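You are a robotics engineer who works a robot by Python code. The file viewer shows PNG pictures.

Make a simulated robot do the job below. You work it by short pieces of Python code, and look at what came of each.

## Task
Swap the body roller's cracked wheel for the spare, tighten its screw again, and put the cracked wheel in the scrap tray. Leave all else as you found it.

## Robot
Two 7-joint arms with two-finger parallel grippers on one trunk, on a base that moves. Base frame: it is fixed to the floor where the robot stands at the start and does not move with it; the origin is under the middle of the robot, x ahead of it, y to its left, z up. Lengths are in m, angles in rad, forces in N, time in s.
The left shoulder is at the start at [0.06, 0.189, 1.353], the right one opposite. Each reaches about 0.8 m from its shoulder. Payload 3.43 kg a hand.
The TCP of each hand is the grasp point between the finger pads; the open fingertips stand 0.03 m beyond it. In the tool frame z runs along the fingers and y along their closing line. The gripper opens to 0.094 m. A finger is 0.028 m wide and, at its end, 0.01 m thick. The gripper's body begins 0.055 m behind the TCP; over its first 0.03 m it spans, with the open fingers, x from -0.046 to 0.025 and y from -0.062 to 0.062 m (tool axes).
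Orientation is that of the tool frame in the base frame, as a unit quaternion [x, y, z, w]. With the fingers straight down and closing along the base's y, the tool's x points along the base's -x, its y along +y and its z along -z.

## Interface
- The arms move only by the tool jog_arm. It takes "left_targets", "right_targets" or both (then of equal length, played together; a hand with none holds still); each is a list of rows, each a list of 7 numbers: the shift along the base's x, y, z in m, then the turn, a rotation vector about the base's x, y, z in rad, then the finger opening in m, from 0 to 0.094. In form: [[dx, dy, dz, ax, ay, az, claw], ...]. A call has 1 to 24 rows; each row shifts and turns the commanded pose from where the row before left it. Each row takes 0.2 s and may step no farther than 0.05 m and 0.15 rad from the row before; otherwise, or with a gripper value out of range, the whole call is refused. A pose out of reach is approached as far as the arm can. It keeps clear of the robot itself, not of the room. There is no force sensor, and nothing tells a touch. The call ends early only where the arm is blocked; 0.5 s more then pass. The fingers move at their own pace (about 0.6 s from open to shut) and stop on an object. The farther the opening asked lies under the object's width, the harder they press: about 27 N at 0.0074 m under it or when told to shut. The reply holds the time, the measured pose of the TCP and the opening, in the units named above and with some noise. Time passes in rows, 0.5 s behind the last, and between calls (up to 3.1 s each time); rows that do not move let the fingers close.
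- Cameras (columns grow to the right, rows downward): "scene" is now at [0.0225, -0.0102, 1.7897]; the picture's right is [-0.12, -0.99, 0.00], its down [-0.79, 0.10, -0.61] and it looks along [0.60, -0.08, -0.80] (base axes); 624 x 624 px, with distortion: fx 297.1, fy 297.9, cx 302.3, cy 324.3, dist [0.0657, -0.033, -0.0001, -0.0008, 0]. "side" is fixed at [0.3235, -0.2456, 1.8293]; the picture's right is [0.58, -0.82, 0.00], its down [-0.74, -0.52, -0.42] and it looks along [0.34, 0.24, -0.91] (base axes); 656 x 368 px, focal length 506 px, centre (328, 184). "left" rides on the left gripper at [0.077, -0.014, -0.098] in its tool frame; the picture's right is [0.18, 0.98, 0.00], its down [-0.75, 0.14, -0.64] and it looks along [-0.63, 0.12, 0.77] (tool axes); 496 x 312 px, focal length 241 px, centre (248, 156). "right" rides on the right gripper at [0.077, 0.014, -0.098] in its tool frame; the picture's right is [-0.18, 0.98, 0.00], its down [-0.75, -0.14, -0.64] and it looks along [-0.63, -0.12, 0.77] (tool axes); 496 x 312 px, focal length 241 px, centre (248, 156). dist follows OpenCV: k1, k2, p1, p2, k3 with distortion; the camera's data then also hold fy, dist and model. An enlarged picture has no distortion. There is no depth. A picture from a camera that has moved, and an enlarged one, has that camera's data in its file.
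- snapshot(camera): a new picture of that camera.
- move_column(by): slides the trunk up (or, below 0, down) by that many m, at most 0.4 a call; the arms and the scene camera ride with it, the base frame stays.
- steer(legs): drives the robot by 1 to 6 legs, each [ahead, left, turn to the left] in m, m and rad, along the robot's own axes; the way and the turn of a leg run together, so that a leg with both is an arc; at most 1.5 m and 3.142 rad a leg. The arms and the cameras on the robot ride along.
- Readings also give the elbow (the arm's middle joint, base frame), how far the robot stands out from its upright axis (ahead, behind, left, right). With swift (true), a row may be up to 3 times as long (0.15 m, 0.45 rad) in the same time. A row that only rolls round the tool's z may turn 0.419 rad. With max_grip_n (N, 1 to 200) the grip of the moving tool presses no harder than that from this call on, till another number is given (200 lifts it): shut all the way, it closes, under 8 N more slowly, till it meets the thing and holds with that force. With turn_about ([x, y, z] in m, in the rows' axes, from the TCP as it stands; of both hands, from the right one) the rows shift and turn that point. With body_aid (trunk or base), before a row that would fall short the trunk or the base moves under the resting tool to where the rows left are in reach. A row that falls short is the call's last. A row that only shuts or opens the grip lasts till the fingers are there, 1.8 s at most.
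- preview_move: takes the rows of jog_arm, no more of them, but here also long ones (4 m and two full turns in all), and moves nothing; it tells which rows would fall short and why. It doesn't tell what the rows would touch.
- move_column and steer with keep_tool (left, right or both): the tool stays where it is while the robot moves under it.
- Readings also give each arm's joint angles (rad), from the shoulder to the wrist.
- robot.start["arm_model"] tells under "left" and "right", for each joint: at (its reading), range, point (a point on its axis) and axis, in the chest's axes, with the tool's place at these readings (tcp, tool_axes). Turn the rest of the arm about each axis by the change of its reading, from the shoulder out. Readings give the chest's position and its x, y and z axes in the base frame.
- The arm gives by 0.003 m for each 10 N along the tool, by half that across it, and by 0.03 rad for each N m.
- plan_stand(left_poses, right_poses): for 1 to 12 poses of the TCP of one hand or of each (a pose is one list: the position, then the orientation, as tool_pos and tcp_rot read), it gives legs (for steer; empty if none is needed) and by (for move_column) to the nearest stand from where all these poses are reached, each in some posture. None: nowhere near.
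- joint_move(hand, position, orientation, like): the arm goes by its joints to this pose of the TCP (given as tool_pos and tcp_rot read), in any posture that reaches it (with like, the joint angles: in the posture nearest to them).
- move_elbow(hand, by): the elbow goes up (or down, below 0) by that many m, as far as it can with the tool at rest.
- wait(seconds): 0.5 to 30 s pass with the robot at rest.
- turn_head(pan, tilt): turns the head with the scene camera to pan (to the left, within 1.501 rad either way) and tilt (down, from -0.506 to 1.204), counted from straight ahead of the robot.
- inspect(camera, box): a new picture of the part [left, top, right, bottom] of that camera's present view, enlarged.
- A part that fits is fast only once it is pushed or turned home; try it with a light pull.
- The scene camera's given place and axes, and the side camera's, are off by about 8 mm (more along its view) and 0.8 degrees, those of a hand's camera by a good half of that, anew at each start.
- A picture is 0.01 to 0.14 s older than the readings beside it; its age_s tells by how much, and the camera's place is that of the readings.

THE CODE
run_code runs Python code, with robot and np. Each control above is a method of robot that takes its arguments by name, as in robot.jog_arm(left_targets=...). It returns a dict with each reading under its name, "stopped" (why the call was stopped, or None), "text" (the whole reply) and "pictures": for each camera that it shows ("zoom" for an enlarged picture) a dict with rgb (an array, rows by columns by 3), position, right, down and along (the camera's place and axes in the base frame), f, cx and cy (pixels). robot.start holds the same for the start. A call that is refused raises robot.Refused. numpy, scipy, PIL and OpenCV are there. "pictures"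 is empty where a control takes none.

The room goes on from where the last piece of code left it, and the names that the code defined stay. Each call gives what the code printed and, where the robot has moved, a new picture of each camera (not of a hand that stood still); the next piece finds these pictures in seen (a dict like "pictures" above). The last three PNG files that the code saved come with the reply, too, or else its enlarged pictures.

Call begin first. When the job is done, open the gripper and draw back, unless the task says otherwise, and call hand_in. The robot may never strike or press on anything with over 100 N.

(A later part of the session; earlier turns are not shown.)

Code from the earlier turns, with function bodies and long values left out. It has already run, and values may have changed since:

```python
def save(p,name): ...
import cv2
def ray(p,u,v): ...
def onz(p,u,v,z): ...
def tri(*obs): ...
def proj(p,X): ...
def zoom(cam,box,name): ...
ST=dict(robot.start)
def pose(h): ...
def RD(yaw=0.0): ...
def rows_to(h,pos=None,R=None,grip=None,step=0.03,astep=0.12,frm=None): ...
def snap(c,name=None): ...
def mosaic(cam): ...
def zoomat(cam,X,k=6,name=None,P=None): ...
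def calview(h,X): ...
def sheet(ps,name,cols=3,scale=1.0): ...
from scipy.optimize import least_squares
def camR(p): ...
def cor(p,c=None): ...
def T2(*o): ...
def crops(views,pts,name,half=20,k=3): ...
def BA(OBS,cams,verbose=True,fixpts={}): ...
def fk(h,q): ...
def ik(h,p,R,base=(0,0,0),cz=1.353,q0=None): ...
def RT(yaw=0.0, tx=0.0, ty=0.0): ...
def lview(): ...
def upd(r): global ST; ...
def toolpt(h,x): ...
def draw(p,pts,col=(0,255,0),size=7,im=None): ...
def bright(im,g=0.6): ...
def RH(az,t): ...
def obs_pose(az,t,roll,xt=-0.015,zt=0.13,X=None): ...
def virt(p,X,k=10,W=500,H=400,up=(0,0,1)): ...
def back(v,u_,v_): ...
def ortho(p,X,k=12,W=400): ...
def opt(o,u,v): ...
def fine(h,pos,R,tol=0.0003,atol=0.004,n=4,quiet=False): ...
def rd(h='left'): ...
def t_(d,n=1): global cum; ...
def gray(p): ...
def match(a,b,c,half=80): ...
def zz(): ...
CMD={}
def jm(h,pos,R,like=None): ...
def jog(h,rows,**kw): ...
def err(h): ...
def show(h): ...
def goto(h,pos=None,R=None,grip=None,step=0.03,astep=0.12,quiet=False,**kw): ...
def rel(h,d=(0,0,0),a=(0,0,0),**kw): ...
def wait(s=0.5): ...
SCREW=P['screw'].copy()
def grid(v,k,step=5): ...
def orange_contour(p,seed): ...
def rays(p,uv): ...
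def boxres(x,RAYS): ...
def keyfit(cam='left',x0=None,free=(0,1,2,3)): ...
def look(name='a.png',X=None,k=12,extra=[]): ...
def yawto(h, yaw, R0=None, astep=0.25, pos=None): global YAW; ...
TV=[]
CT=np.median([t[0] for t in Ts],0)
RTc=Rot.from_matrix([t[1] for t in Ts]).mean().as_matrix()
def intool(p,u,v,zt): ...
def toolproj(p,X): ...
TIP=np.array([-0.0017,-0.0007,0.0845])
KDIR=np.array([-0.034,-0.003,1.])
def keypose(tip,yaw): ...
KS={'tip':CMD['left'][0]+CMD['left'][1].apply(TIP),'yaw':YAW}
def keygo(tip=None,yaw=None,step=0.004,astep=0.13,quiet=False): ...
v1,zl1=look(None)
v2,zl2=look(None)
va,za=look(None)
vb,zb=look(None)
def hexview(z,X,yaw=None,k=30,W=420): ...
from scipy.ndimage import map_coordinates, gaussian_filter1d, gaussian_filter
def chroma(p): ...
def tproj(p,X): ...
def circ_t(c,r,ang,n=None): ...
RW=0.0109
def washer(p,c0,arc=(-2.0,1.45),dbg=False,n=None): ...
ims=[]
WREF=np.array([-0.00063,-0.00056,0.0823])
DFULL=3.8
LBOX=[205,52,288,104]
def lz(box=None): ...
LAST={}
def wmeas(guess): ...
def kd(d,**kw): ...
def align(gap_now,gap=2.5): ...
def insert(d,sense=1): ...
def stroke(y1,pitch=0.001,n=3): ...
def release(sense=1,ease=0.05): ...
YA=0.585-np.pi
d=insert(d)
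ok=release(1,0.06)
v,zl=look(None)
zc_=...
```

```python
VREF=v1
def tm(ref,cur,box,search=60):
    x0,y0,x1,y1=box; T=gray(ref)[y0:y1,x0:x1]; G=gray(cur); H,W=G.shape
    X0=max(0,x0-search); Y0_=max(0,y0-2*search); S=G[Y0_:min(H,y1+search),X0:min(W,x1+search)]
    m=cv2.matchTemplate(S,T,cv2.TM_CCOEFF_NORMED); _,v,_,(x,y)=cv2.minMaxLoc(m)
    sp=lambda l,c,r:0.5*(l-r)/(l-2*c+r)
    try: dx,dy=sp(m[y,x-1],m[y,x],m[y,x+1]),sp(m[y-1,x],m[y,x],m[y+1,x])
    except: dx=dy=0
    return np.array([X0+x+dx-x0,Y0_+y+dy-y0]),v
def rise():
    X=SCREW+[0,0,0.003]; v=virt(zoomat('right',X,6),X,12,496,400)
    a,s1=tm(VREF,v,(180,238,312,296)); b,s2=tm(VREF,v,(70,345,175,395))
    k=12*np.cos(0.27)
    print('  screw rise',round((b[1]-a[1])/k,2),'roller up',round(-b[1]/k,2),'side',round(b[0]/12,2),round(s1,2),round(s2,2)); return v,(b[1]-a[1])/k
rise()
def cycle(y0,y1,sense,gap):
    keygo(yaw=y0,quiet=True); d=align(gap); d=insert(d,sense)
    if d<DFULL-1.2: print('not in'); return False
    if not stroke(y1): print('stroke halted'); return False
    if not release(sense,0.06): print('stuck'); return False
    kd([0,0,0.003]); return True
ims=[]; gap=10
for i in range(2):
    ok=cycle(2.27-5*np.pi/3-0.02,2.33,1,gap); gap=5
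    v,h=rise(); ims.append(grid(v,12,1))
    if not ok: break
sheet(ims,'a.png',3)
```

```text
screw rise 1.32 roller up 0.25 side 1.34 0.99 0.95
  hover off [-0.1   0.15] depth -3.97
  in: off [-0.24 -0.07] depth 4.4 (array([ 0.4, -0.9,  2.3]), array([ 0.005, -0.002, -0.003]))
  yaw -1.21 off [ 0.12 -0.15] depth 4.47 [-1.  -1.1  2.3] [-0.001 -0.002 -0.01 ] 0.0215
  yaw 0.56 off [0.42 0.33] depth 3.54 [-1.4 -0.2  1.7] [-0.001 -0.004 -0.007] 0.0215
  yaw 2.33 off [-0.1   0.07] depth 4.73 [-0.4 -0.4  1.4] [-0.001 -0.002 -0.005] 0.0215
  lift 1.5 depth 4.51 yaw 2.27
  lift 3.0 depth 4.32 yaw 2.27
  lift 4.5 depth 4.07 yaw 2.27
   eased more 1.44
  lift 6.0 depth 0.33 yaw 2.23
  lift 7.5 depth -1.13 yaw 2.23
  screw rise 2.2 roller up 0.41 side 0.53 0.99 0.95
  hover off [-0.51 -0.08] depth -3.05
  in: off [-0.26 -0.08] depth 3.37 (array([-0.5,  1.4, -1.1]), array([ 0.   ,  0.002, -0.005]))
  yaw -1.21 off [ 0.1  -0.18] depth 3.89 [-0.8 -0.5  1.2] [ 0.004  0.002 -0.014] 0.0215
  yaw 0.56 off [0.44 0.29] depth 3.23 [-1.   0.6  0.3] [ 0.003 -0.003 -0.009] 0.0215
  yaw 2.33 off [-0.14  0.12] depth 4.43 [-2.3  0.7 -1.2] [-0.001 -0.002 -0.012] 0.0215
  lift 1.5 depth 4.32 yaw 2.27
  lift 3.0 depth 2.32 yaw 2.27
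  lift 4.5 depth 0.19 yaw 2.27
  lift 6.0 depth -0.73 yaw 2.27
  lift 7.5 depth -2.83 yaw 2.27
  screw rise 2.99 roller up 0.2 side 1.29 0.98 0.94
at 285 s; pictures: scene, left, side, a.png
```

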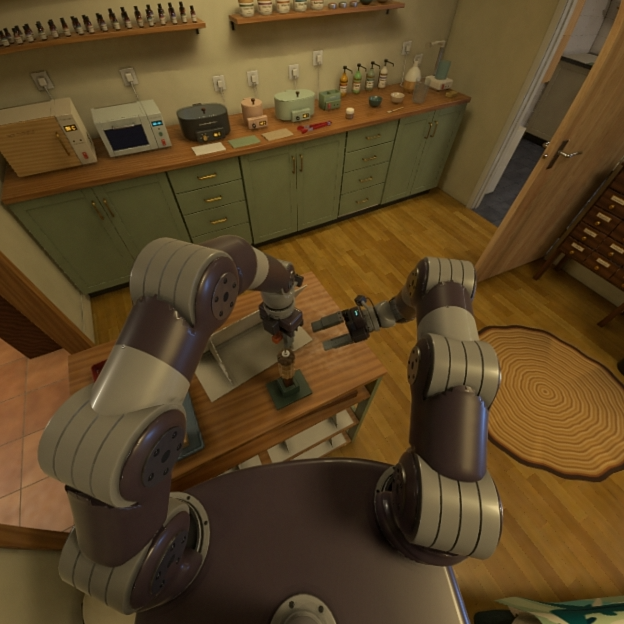

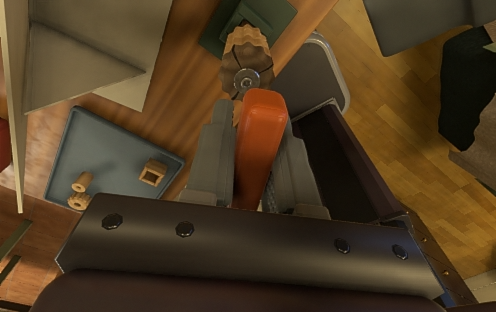

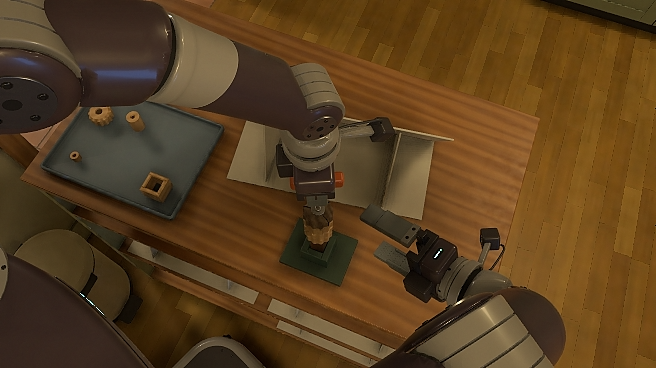

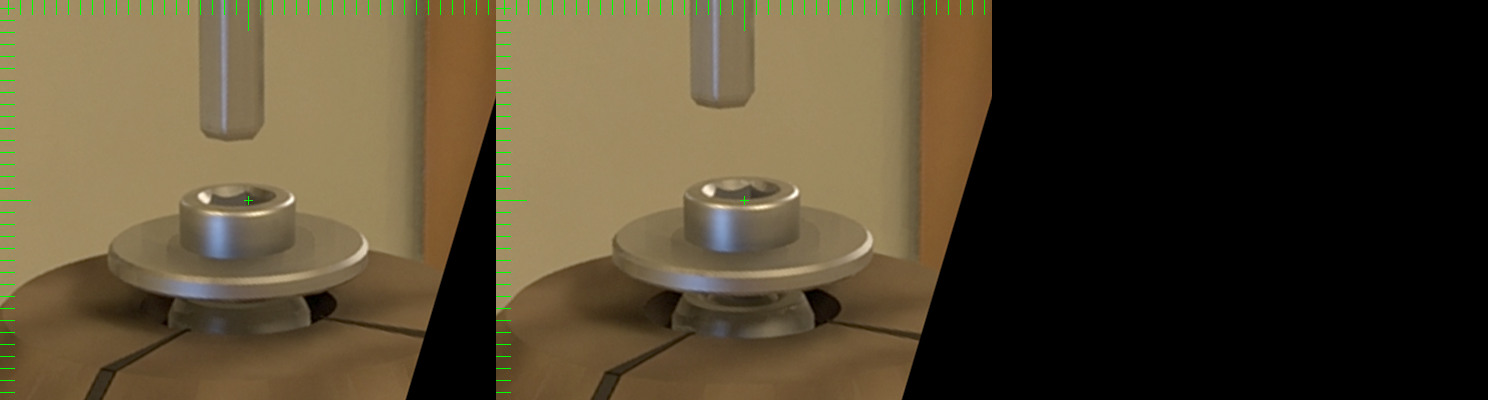

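```python
def cycle(y0,y1,sense,gap,ease=0.085):
    keygo(yaw=y0,quiet=True); d=align(gap); d=insert(d,sense)
    if d<DFULL-1.2: print('not in'); return False
    if not stroke(y1): print('stroke halted'); return False
    rise()
    if not release(sense,ease): print('stuck'); return False
    kd([0,0,0.003]); return True
ims=[]; h0=2.99
for i in range(2):
    ok=cycle(2.27-5*np.pi/3-0.02,2.33,1,5)
    v,h=rise(); ims.append(grid(v,12,1))
    if not ok or h-h0<0.5: break
    h0=h
sheet(ims,'a.png',3)
```

```text
hover off [0.3  0.33] depth -2.17
  in: off [-0.32 -0.1 ] depth 2.71 (array([-1.3,  0.7, -1.2]), array([ 0.007,  0.001, -0.011]))
  wiggle 0.08 [-0.41 -0.16] 3.01 (array([-0.9,  1.1, -1.6]), array([ 0.003,  0.002, -0.013]))
  wiggle -0.08 [-0.03 -0.02] 4.06 (array([-1.2,  1.2,  0.2]), array([ 0.002,  0.   , -0.012]))
  yaw -1.27 off [ 0.17 -0.36] depth 3.43 [-2.2  0.4 -1.4] [ 0.001 -0.    -0.018] 0.0215
  yaw 0.53 off [0.42 0.29] depth 3.28 [-0.7  0.8 -0.3] [-0.003  0.002 -0.013] 0.0215
  yaw 2.33 off [-0.23  0.23] depth 4.08 [-1.2  0.7 -0.8] [-0.002 -0.001 -0.012] 0.0215
  screw rise 3.84 roller up 0.33 side 1.02 0.99 0.93
  lift 1.5 depth 2.47 yaw 2.245
  lift 3.0 depth 1.02 yaw 2.245
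  lift 4.5 depth -0.18 yaw 2.245
  lift 6.0 depth -1.7 yaw 2.245
  screw rise 3.85 roller up 0.25 side 1.33 0.98 0.94
  hover off [0.32 0.41] depth -3.3
  in: off [-0.35 -0.12] depth 4.27 (array([-1.6,  2.8, -0.9]), array([-0.002,  0.004, -0.013]))
  yaw -1.21 off [ 0.23 -0.47] depth 3.78 [-1.3  1.1 -0.9] [ 0.001  0.002 -0.01 ] 0.0215
  yaw 0.56 off [0.51 0.37] depth 3.75 [-0.2  0.2 -0.9] [-0.003  0.004 -0.013] 0.0215
  yaw 2.33 off [-0.29  0.26] depth 4.38 [-0.4  0.3 -1.4] [ 0.001 -0.005 -0.016] 0.0215
  screw rise 4.66 roller up 0.28 side 0.98 0.99 0.94
  lift 1.5 depth 4.48 yaw 2.245
  lift 3.0 depth 2.46 yaw 2.245
  lift 4.5 depth 0.72 yaw 2.245
  lift 6.0 depth -0.88 yaw 2.245
  lift 7.5 depth -1.92 yaw 2.245
  screw rise 4.68 roller up 0.2 side 1.3 0.98 0.94
at 336 s; pictures: scene, side, a.png
```

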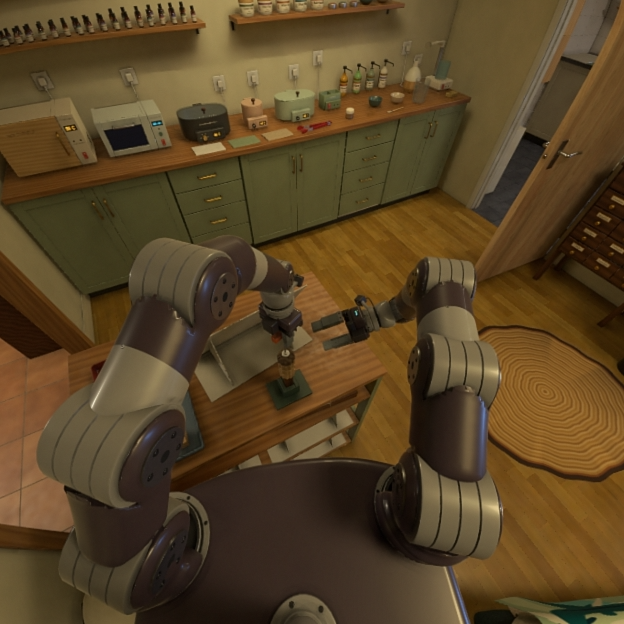

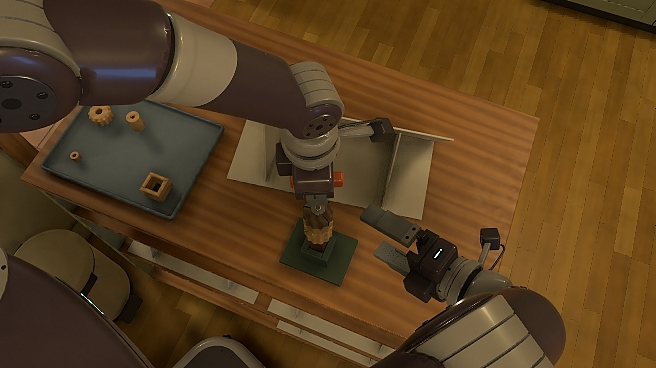

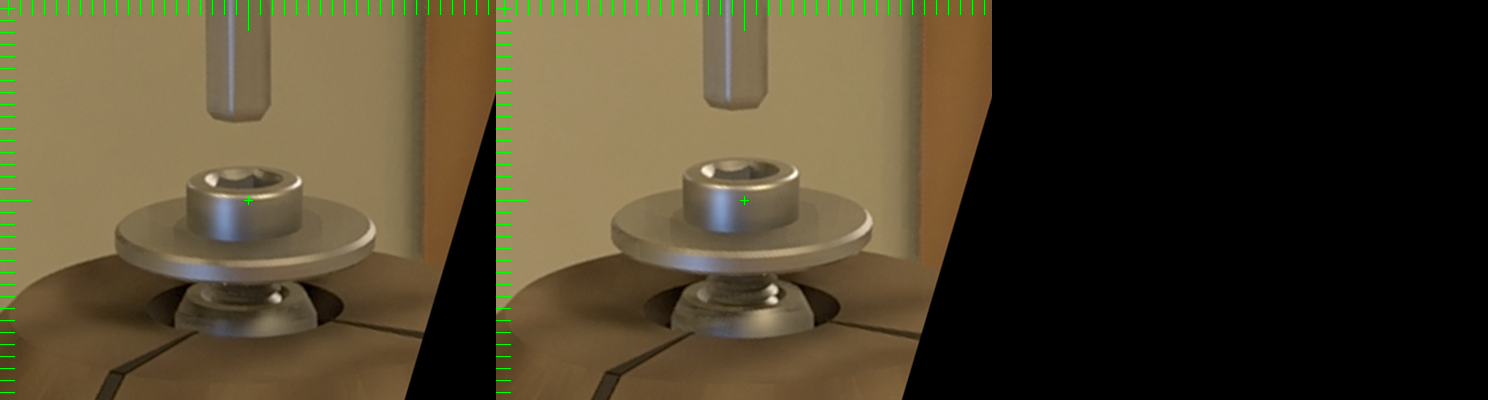

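```python
ims=[]; h0=4.68
for i in range(2):
    ok=cycle(2.27-5*np.pi/3-0.02,2.33,1,5)
    v,h=rise(); ims.append(grid(v,12,1))
    if not ok or abs(h-h0-0.83)>0.15: break
    h0=h
sheet(ims,'a.png',3)
```

```text
hover off [ 0.01 -0.08] depth -2.45
  in: off [-0.46 -0.12] depth 3.42 (array([-2. ,  0.9, -1.1]), array([ 0.001, -0.004, -0.015]))
  yaw -1.21 off [ 0.23 -0.44] depth 3.86 [-0.5  0.2 -1.4] [ 0.004  0.002 -0.014] 0.0215
  yaw 0.56 off [0.67 0.31] depth 3.74 [-1.2  0.4 -2.3] [ 0.003  0.003 -0.018] 0.0215
  yaw 2.33 off [-0.2   0.34] depth 4.24 [-0.7  1.9 -3. ] [ 0.006  0.002 -0.02 ] 0.0215
  screw rise 4.99 roller up 0.51 side 0.75 0.98 0.96
  lift 1.5 depth 3.06 yaw 2.245
  lift 3.0 depth 2.01 yaw 2.245
  lift 4.5 depth -0.37 yaw 2.245
  lift 6.0 depth -1.48 yaw 2.245
  screw rise 5.1 roller up 0.23 side 1.11 0.98 0.95
at 360 s; pictures: scene, side, a.png
```

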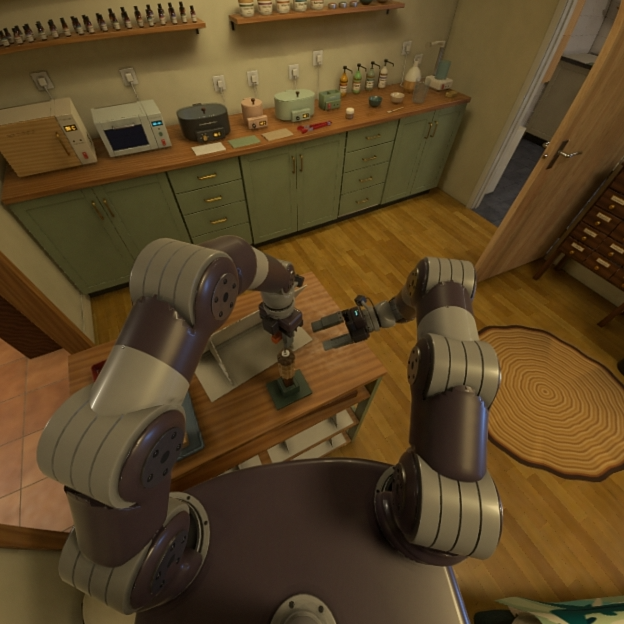

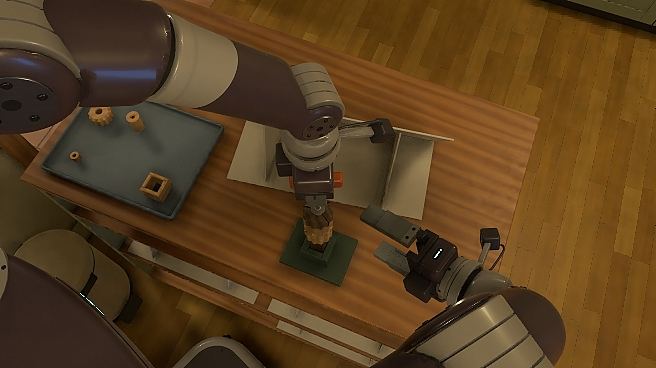

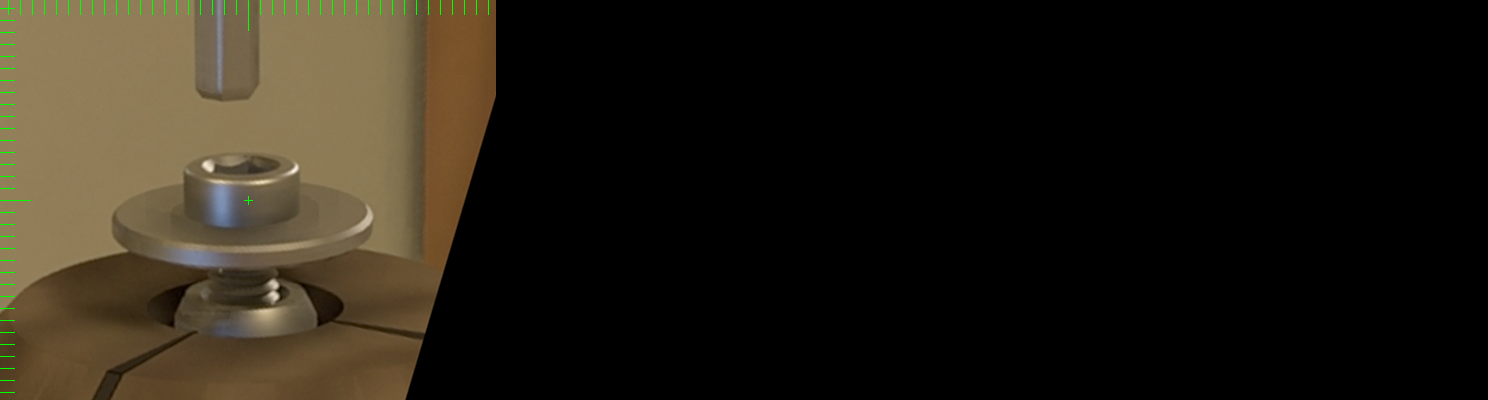

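```python
kd([0,0,0.03],step=0.01); keygo(yaw=0.24,quiet=True)
jm('left',*keypose(KS['tip'],KS['yaw'])); show('left')
keygo([0.47,0.08,1.13],step=0.03,quiet=True); keygo([0.46,0.35,1.125],step=0.03,quiet=True); keygo([0.53,0.42,1.0],step=0.03,quiet=True)
KH=np.array([0.5643,0.4285,0.893])
keygo(KH+[0,0,0.03],step=0.02,quiet=True); keygo(KH+[0,0,0.008],step=0.006); wait()
zl=lz([195,45,300,111]); s1=zoomat('side',[0.564,0.428,0.9],6)
im=bright(zl['rgb']).copy()
for u,v in tproj(zl,circ_t(TIP+KDIR*0.008,0.0055,np.linspace(0,6.28,24))): cv2.circle(im,(int(u),int(v)),1,(0,255,0),-1)
for u,v in tproj(zl,circ_t(TIP+KDIR*0.008,0.014,np.linspace(0,6.28,36))): cv2.circle(im,(int(u),int(v)),1,(0,255,0),-1)
sheet([im,s1],'a.png',2,1.2)
```

```text
left cmd [ 0.5664 -0.0666  1.2127] err [-0.9  0.6 -0.1] [0.    0.006 0.001] w 0.0215 q [-0.442  0.515  0.398  1.358  0.033  0.897  0.784]
tip [0.5643 0.4285 0.901 ] yaw 0.24 left cmd [0.5653 0.4292 0.9855] err [1.1 0.2 0.7] [0.001 0.    0.002] w 0.0215 q [ 0.703  1.023  0.511  1.103 -0.024  0.531 -0.318]
at 375 s; pictures: scene, left, side, a.png
```

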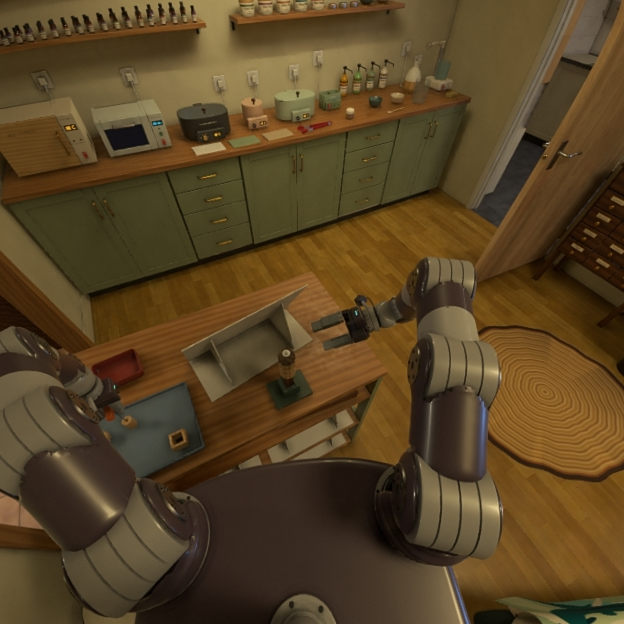

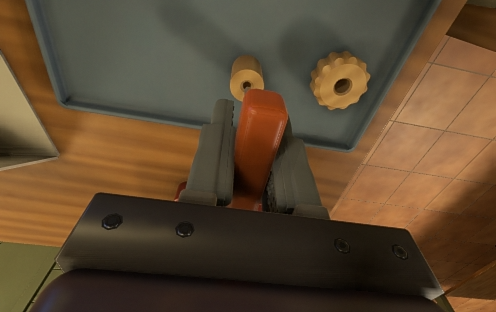

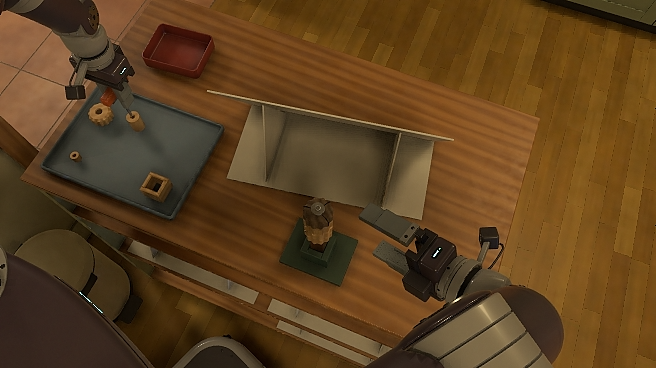

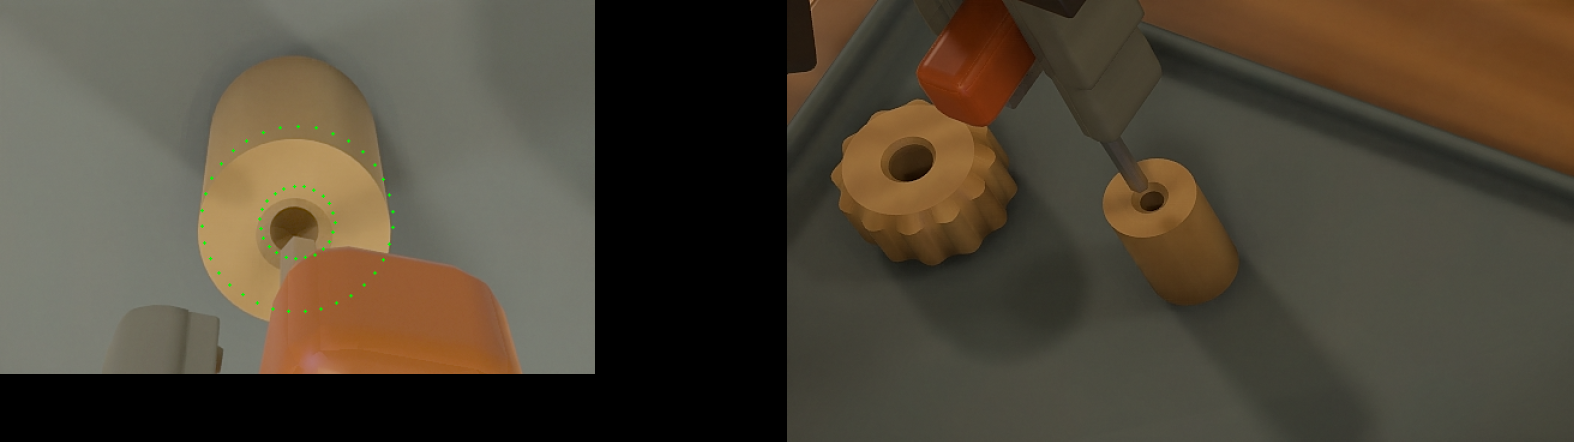

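```python
kd([0.001,-0.0002,0]); KH=np.r_[KS['tip'][:2],0.893]
keygo(KH+[0,0,-0.008],step=0.003)
e,a=err('left')
assert abs(e[2])<4
keygo([KH[0],KH[1],0.8555],step=0.005); KPUT=(CMD['left'][0].copy(),CMD['left'][1])
jog('left',[[0,0,0,0,0,0,0.036]]); wait(); s1=zoomat('side',[0.564,0.428,0.93],6)
rel('left',[0,0,0.06],step=0.01); goto('left',[0.5643,0.4287,1.03],RD(0.24),grip=0.06); wait(); s2=zoomat('side',[0.564,0.428,0.93],6)
sheet([s1,s2],'a.png',2)
```

```text
tip [0.5653 0.4283 0.885 ] yaw 0.24 left cmd [0.5663 0.429  0.9695] err [ 0.2  1.2 -0.2] [-0.003  0.002  0.001] w 0.0215 q [ 0.703  1.084  0.501  1.059 -0.023  0.531 -0.319]
tip [0.5653 0.4283 0.8555] yaw 0.24 left cmd [0.5663 0.429  0.94  ] err [-0.  -0.3 -1.2] [-0.001 -0.002  0.001] w 0.0215 q [ 0.702  1.178  0.487  0.993 -0.026  0.511 -0.314]
left cmd [0.5663 0.429  1.    ] err [ 1.2  0.8 -0.3] [-0.003 -0.     0.001] w 0.0356 q [ 0.702  0.99   0.508  1.122 -0.024  0.553 -0.318]
left cmd [0.5643 0.4287 1.03  ] err [ 0.8  2.  -1. ] [0.002 0.    0.001] w 0.0595 q [ 0.712  0.873  0.534  1.208 -0.003  0.522 -0.346]
at 383 s; pictures: scene, left, side, a.png
```

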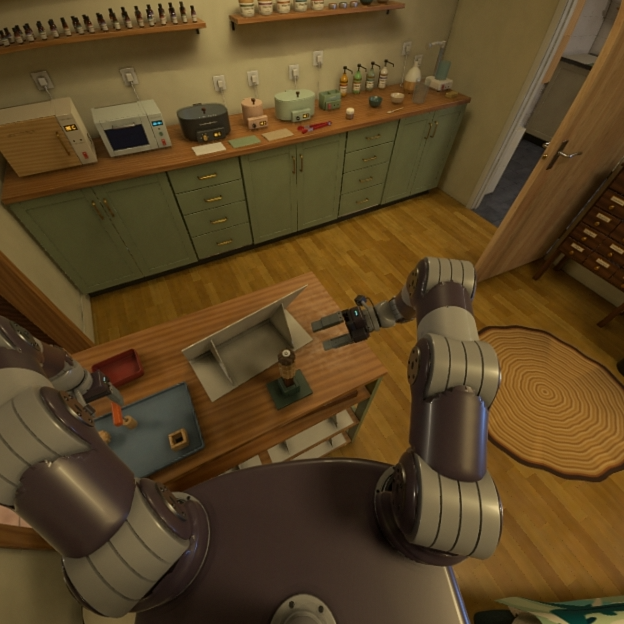

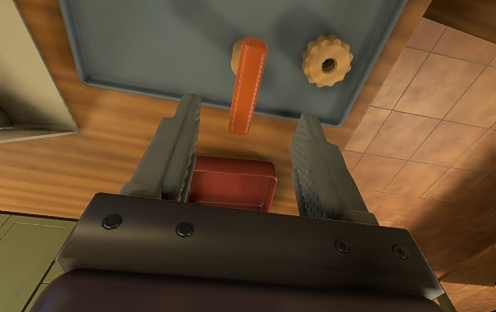

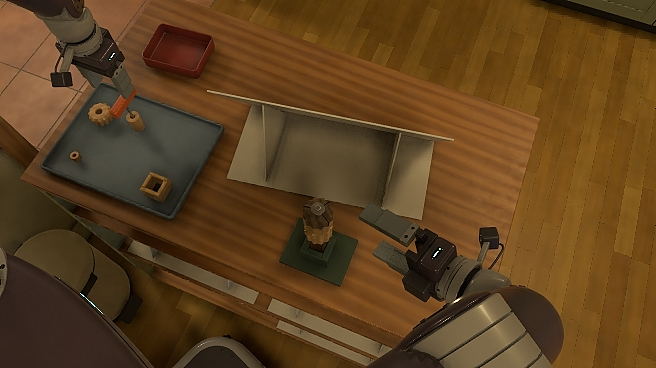

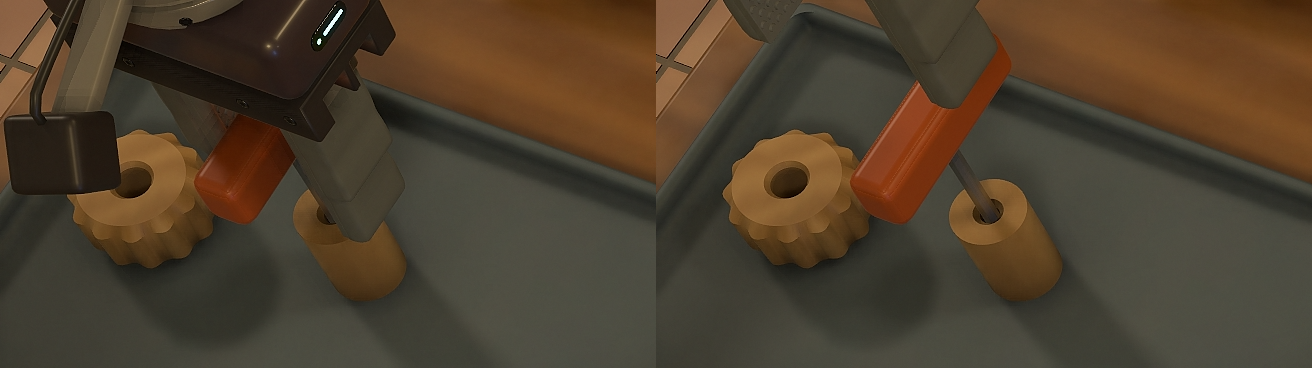

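```python
SY=-1.24
goto('left',[0.46,0.35,1.19],RD(0),grip=0.02,quiet=True); goto('left',[0.47,0.08,1.19],RD(SY),quiet=True); goto('left',[0.565,-0.067,1.17],quiet=True)
goto('left',[0.565,-0.067,1.128],step=0.01); wait()
zl=zoomat('left',[0.565,-0.067,1.09],4)
c,im=washer(zl,[0,0,0.043],arc=(-2.6,2.6),dbg=True,n=[0,0,1]); print(c*1000)
X=np.array([0.565,-0.067,1.092]); v=virt(zoomat('right',X,5),X,10,496,400)
sheet([grid(v,10,1),im],'a.png',2,1.3)
```

```text
left cmd [ 0.565 -0.067  1.128] err [-0.7  1.6  0.7] [0.002 0.003 0.005] w 0.0196 q [-0.456  0.634  0.487  1.349  0.     0.675 -0.656]
[ 1.2692 -1.6825 37.4366]
at 393 s; pictures: scene, left, side, a.png
```

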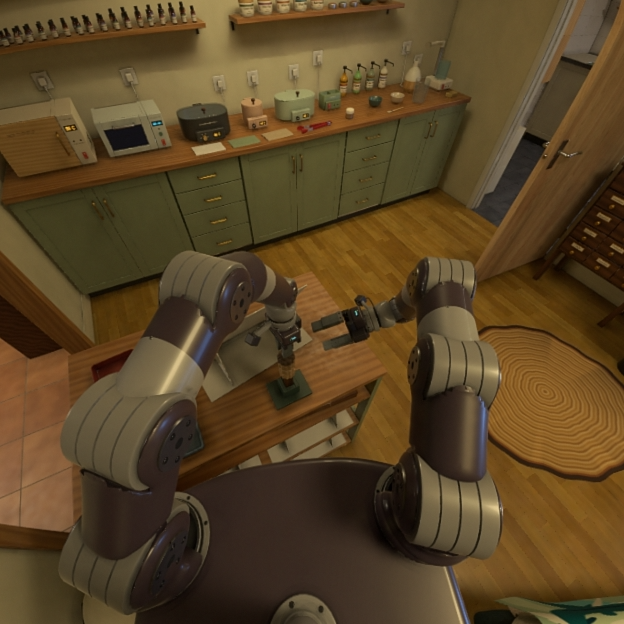

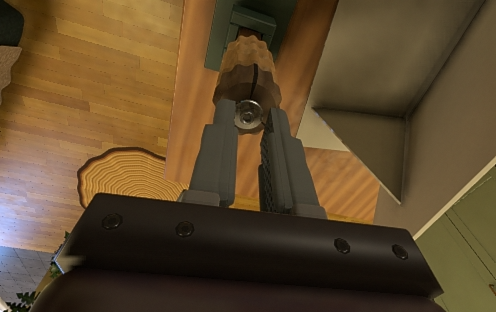

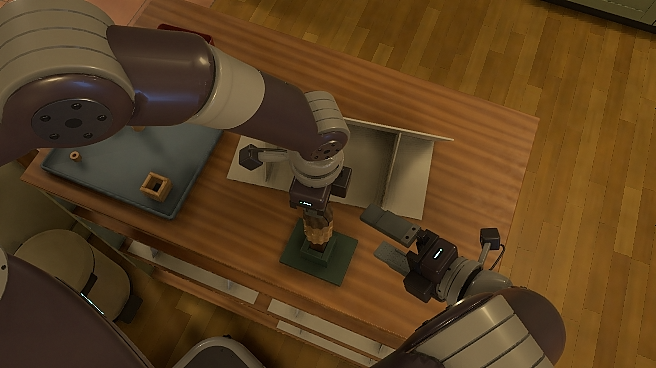

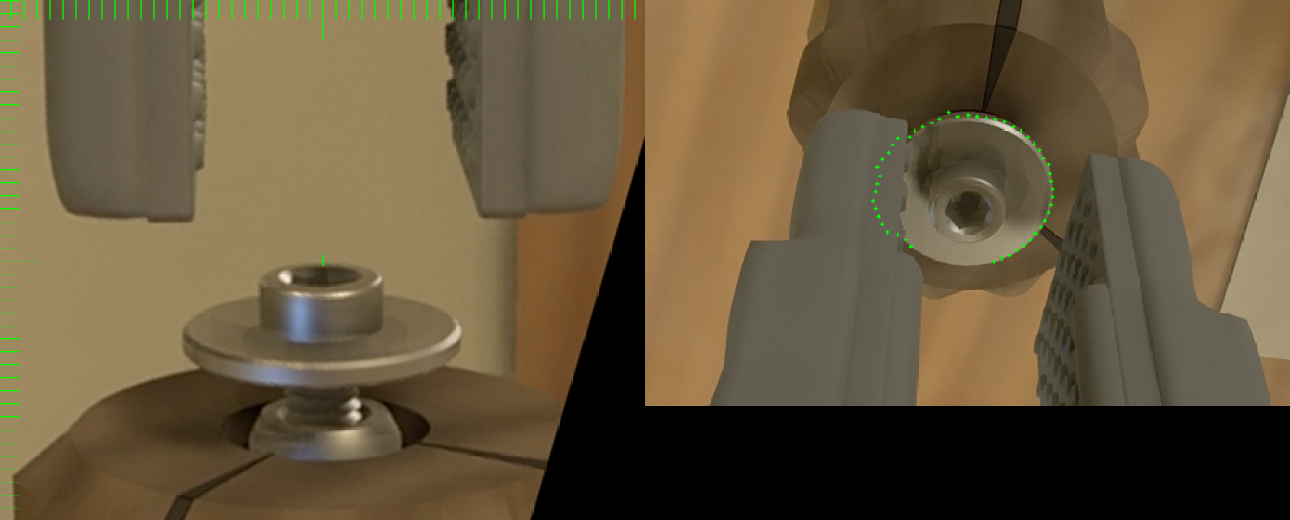

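```python
x=intool(zl,247.7,163.8,0.0386); print(x*1000)
d=CMD['left'][1].apply([np.clip(x[0],-0.003,0.003),-0.001,0])
rel('left',d+[0,0,-0.006],step=0.004); rel('left',[0,0,-0.0055],step=0.002); wait()
def both(X,name='a.png',k=10,zr=5,zl_=4):
    zl=zoomat('left',X,zl_); v=virt(zoomat('right',X,zr),X,k,496,400)
    if name: sheet([grid(v,k,1),bright(zl['rgb'],0.6)],name,2,1.3)
    return v,zl
v,zl=both(np.array([0.565,-0.067,1.088]))
```

```text
[-2.1948 -0.748  38.6   ]
left cmd [ 0.5648 -0.0694  1.122 ] err [-0.2 -0.4  0.4] [0.001 0.002 0.005] w 0.0196 q [-0.461  0.651  0.487  1.335 -0.002  0.67  -0.651]
left cmd [ 0.5648 -0.0694  1.1165] err [1.6 1.9 1.9] [0.001 0.004 0.005] w 0.0196 q [-0.459  0.663  0.489  1.332  0.     0.661 -0.653]
at 395 s; pictures: scene, left, side, a.png
```

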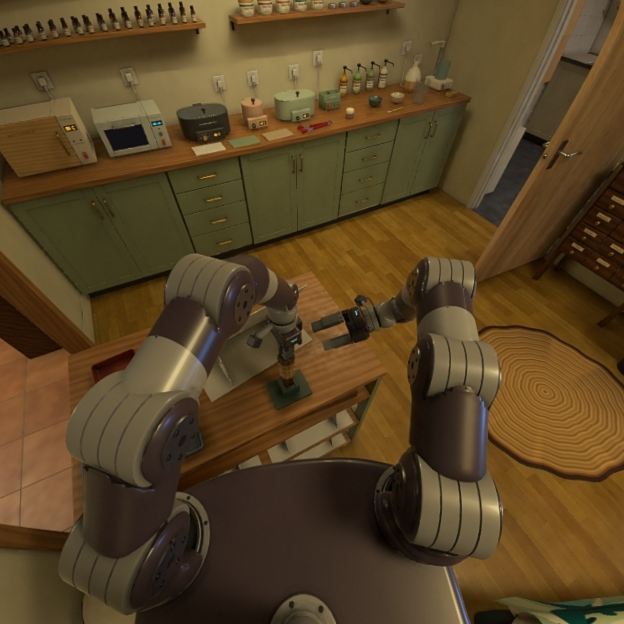

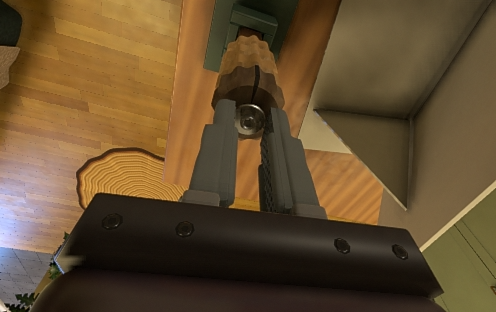

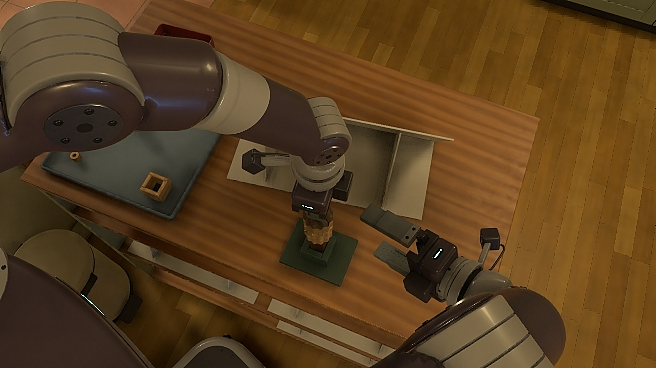

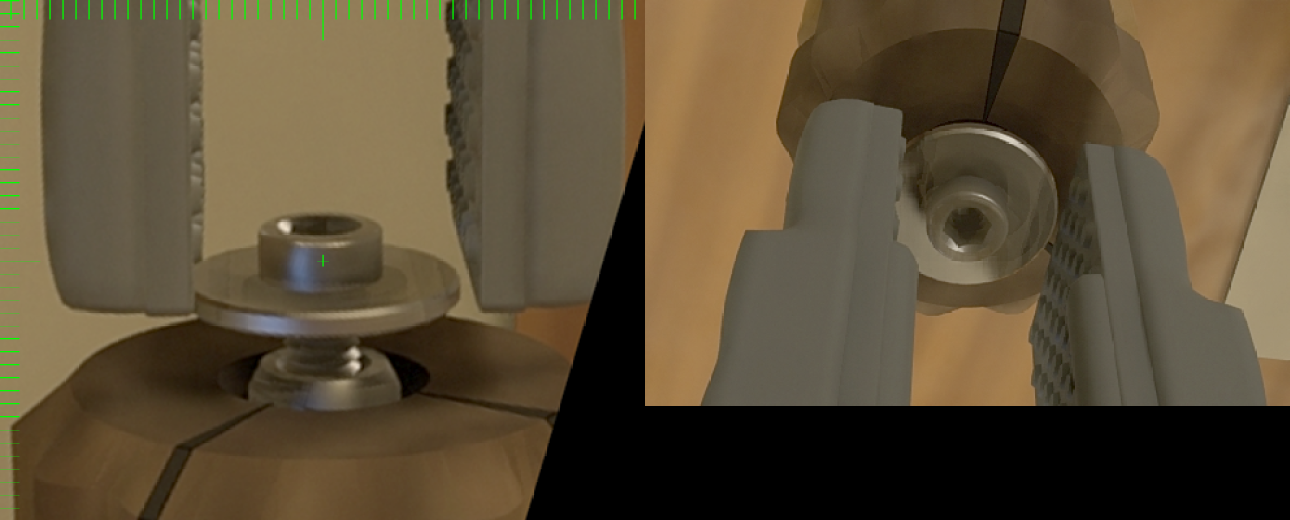

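```python
rel('left',CMD['left'][1].apply([0,-0.0008,0])+[0,0,-0.0008]); 
jog('left',[[0,0,0,0,0,0,0.013]],max_grip_n=14); v0,_=both(np.array([0.565,-0.067,1.088]),None)
jog('left',[[0,0,0,0,0,0,0.0]],max_grip_n=14); wait(); show('left'); SG=(CMD['left'][0].copy(),CMD['left'][1])
v1_,zl1_=both(np.array([0.565,-0.067,1.088]),None)
rel('left',[0,0,0.004],step=0.001); wait(); v2_,zl2_=both(np.array([0.565,-0.067,1.088]),None)
sheet([grid(v0,10,1),grid(v1_,10,1),grid(v2_,10,1),bright(zl1_['rgb']),bright(zl2_['rgb'])],'a.png',3)
```

```text
left cmd [ 0.564  -0.0697  1.1157] err [1.7 0.7 2. ] [0.001 0.002 0.005] w 0.0194 q [-0.461  0.663  0.49   1.332 -0.002  0.658 -0.651]
left cmd [ 0.564  -0.0697  1.1157] err [1.4 0.8 2.1] [ 0.003  0.    -0.003] w 0.0089 q [-0.463  0.66   0.492  1.335 -0.005  0.654 -0.654]
left cmd [ 0.564  -0.0697  1.1197] err [-0.2 -0.3  0.4] [ 0.003  0.    -0.003] w 0.0089 q [-0.463  0.653  0.49   1.339 -0.005  0.66  -0.653]
at 399 s; pictures: scene, left, side, a.png
```

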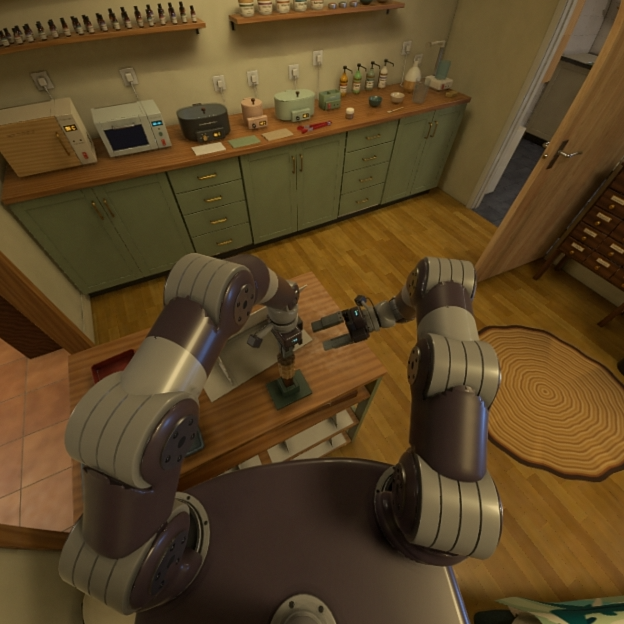

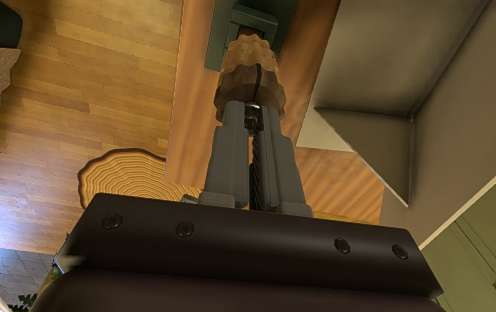

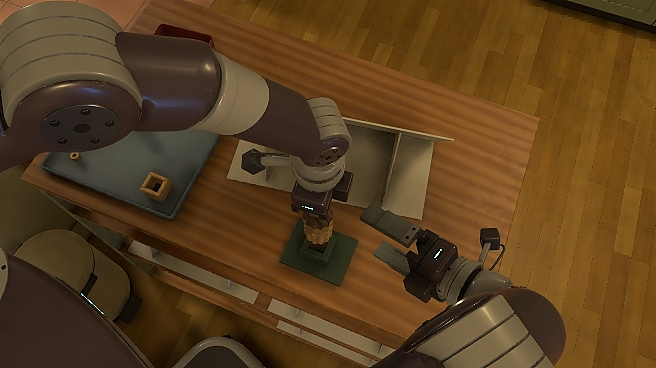

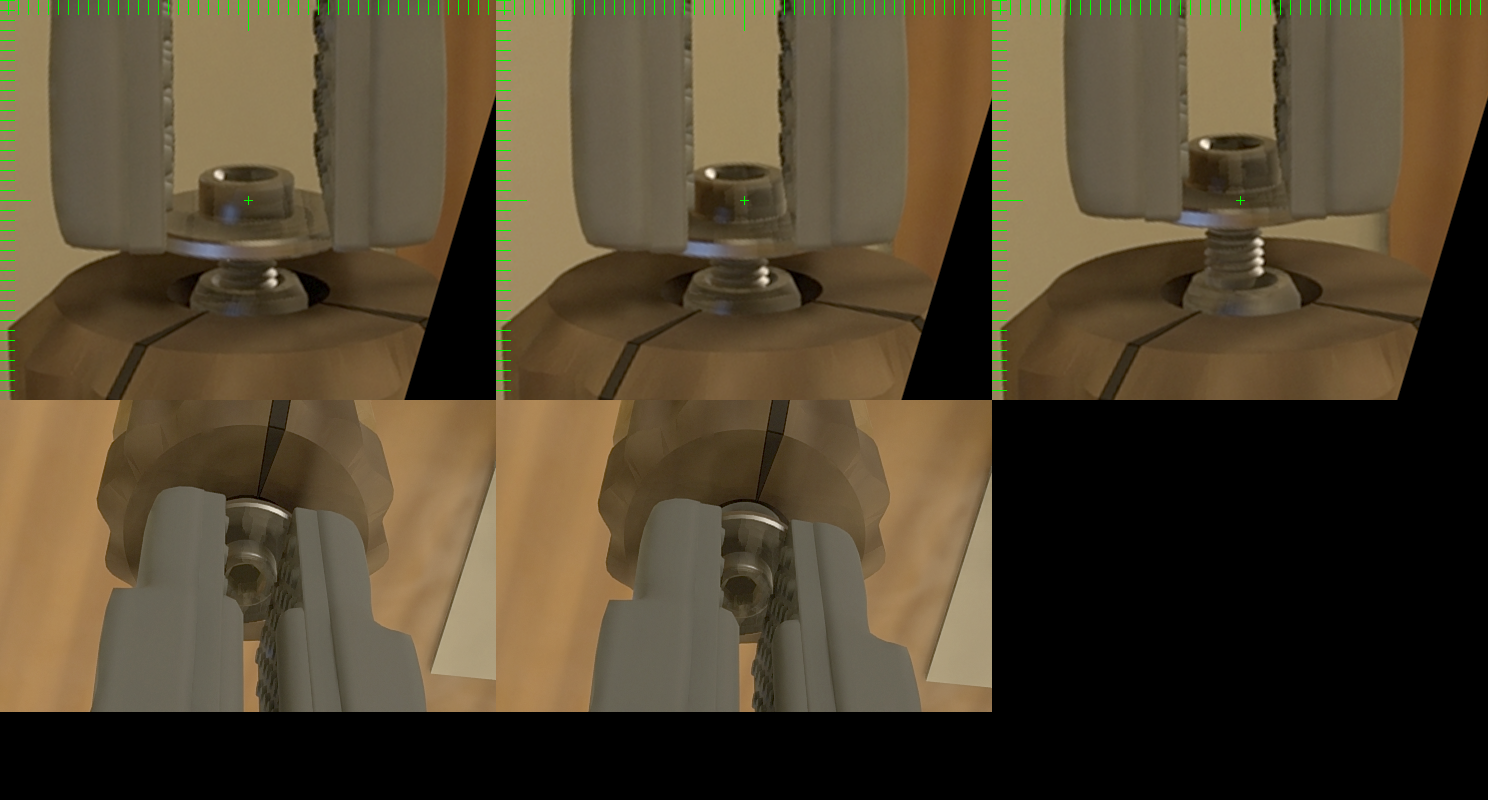

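```python
rel('left',[0,0,0.016],step=0.002); wait(); X=np.array([0.565,-0.067,1.093]); va,zla=both(X,None)
rel('left',[0,0,0],[0,0,np.pi/2]); wait(); vb,zlb=both(X,None)
rel('left',[0,0,0],[0,0,-np.pi/2]); 
sheet([grid(va,10,1),grid(vb,10,1),bright(zla['rgb'])],'a.png',3)
```

```text
left cmd [ 0.564  -0.0697  1.1357] err [-0.   1.7  2.2] [ 0.003  0.    -0.003] w 0.0089 q [-0.464  0.618  0.48   1.354 -0.005  0.689 -0.653]
left cmd [ 0.564  -0.0697  1.1357] err [0.4 0.9 0.7] [0.004 0.001 0.001] w 0.0078 q [-0.463  0.621  0.48   1.349 -0.003  0.691  0.922]
left cmd [ 0.564  -0.0697  1.1357] err [-0.5  1.3  1.5] [ 0.004  0.002 -0.003] w 0.0078 q [-0.464  0.618  0.48   1.353 -0.005  0.691 -0.653]
at 408 s; pictures: scene, left, side, a.png
```

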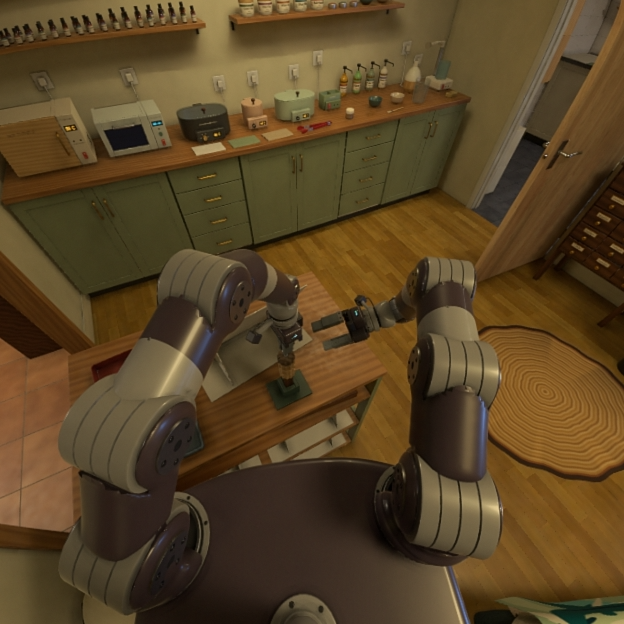

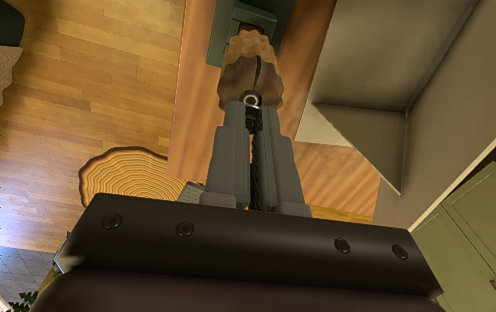

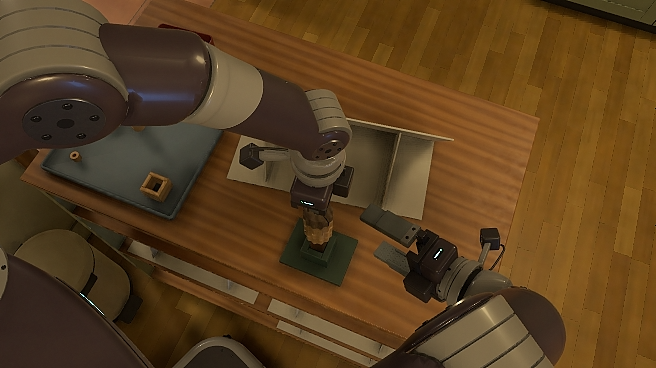

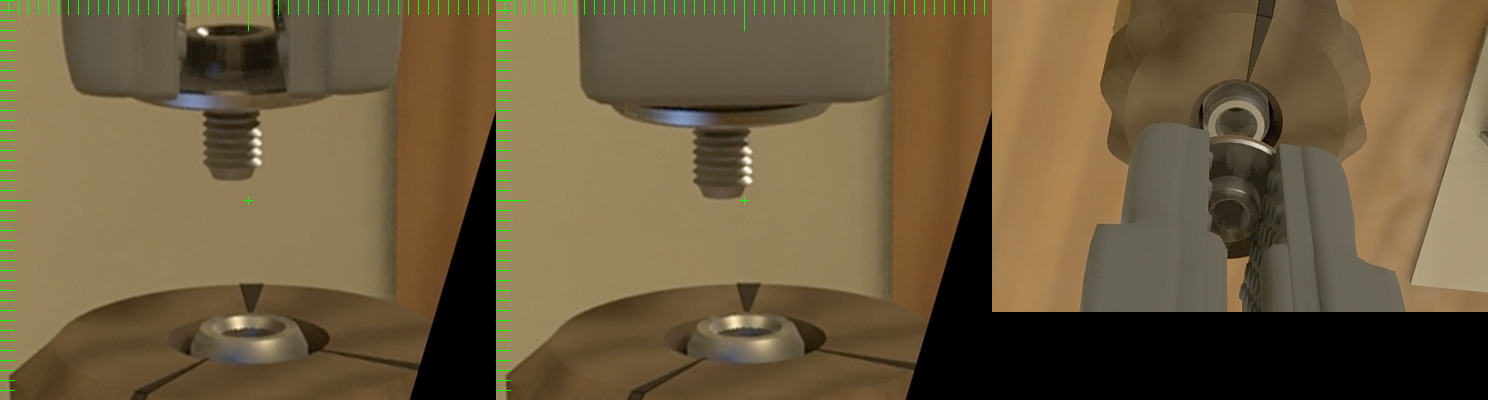

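```python
vc,zlc=both(X,None); print(ST['left_gripper_width'])
sheet([grid(va,10,1),grid(vc,10,1),bright(zla['rgb']),bright(zlc['rgb'])],'a.png',2,1.4)
```

```text
0.0078
at 408 s; pictures: a.png
```

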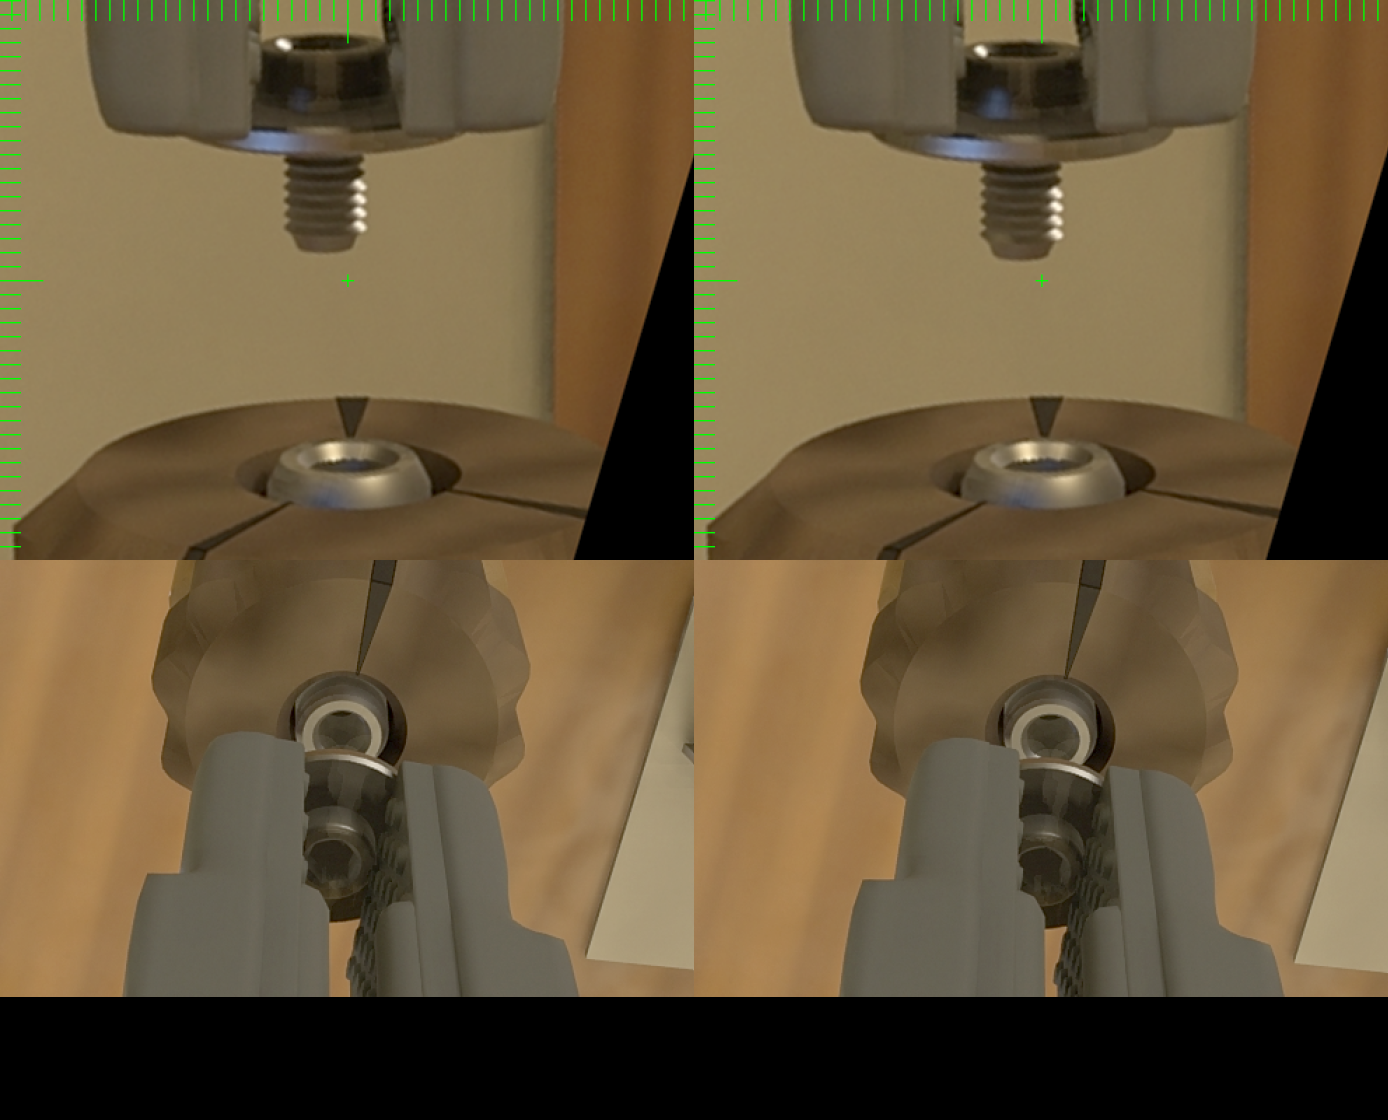

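```python
a=intool(zlc,253.6,123.6,0.058); b=intool(zlc,247,218,0.0272); print(a*1000,b*1000)
d=CMD['left'][1].apply([np.clip(a[0]-b[0],-0.002,0.002),0.0013,0])
rel('left',d+[0,0,-0.010],step=0.003); wait(); v1_,_=both(X,None)
rel('left',[0,0,-0.005],step=0.002); wait(); v2_,_=both(X,None)
for i in range(3):
    wait(3); print(ST['left_gripper_width'])
v3_,_=both(X,None)
sheet([grid(v1_,10,1),grid(v2_,10,1),grid(v3_,10,1)],'a.png',3)
```

```text
[ 2.0015  0.8388 58.    ] [ 1.7371 -0.2659 27.2   ]
left cmd [ 0.5652 -0.069   1.1257] err [ 0.6  0.4 -0. ] [ 0.004 -0.001  0.   ] w 0.0078 q [-0.461  0.642  0.485  1.34  -0.005  0.674 -0.653]
left cmd [ 0.5652 -0.069   1.1207] err [ 0.1  0.9 -0.1] [ 0.004 -0.001  0.   ] w 0.0078 q [-0.461  0.653  0.49   1.337 -0.005  0.663 -0.651]
0.0078
0.0078
0.0078
at 420 s; pictures: scene, left, side, a.png
```

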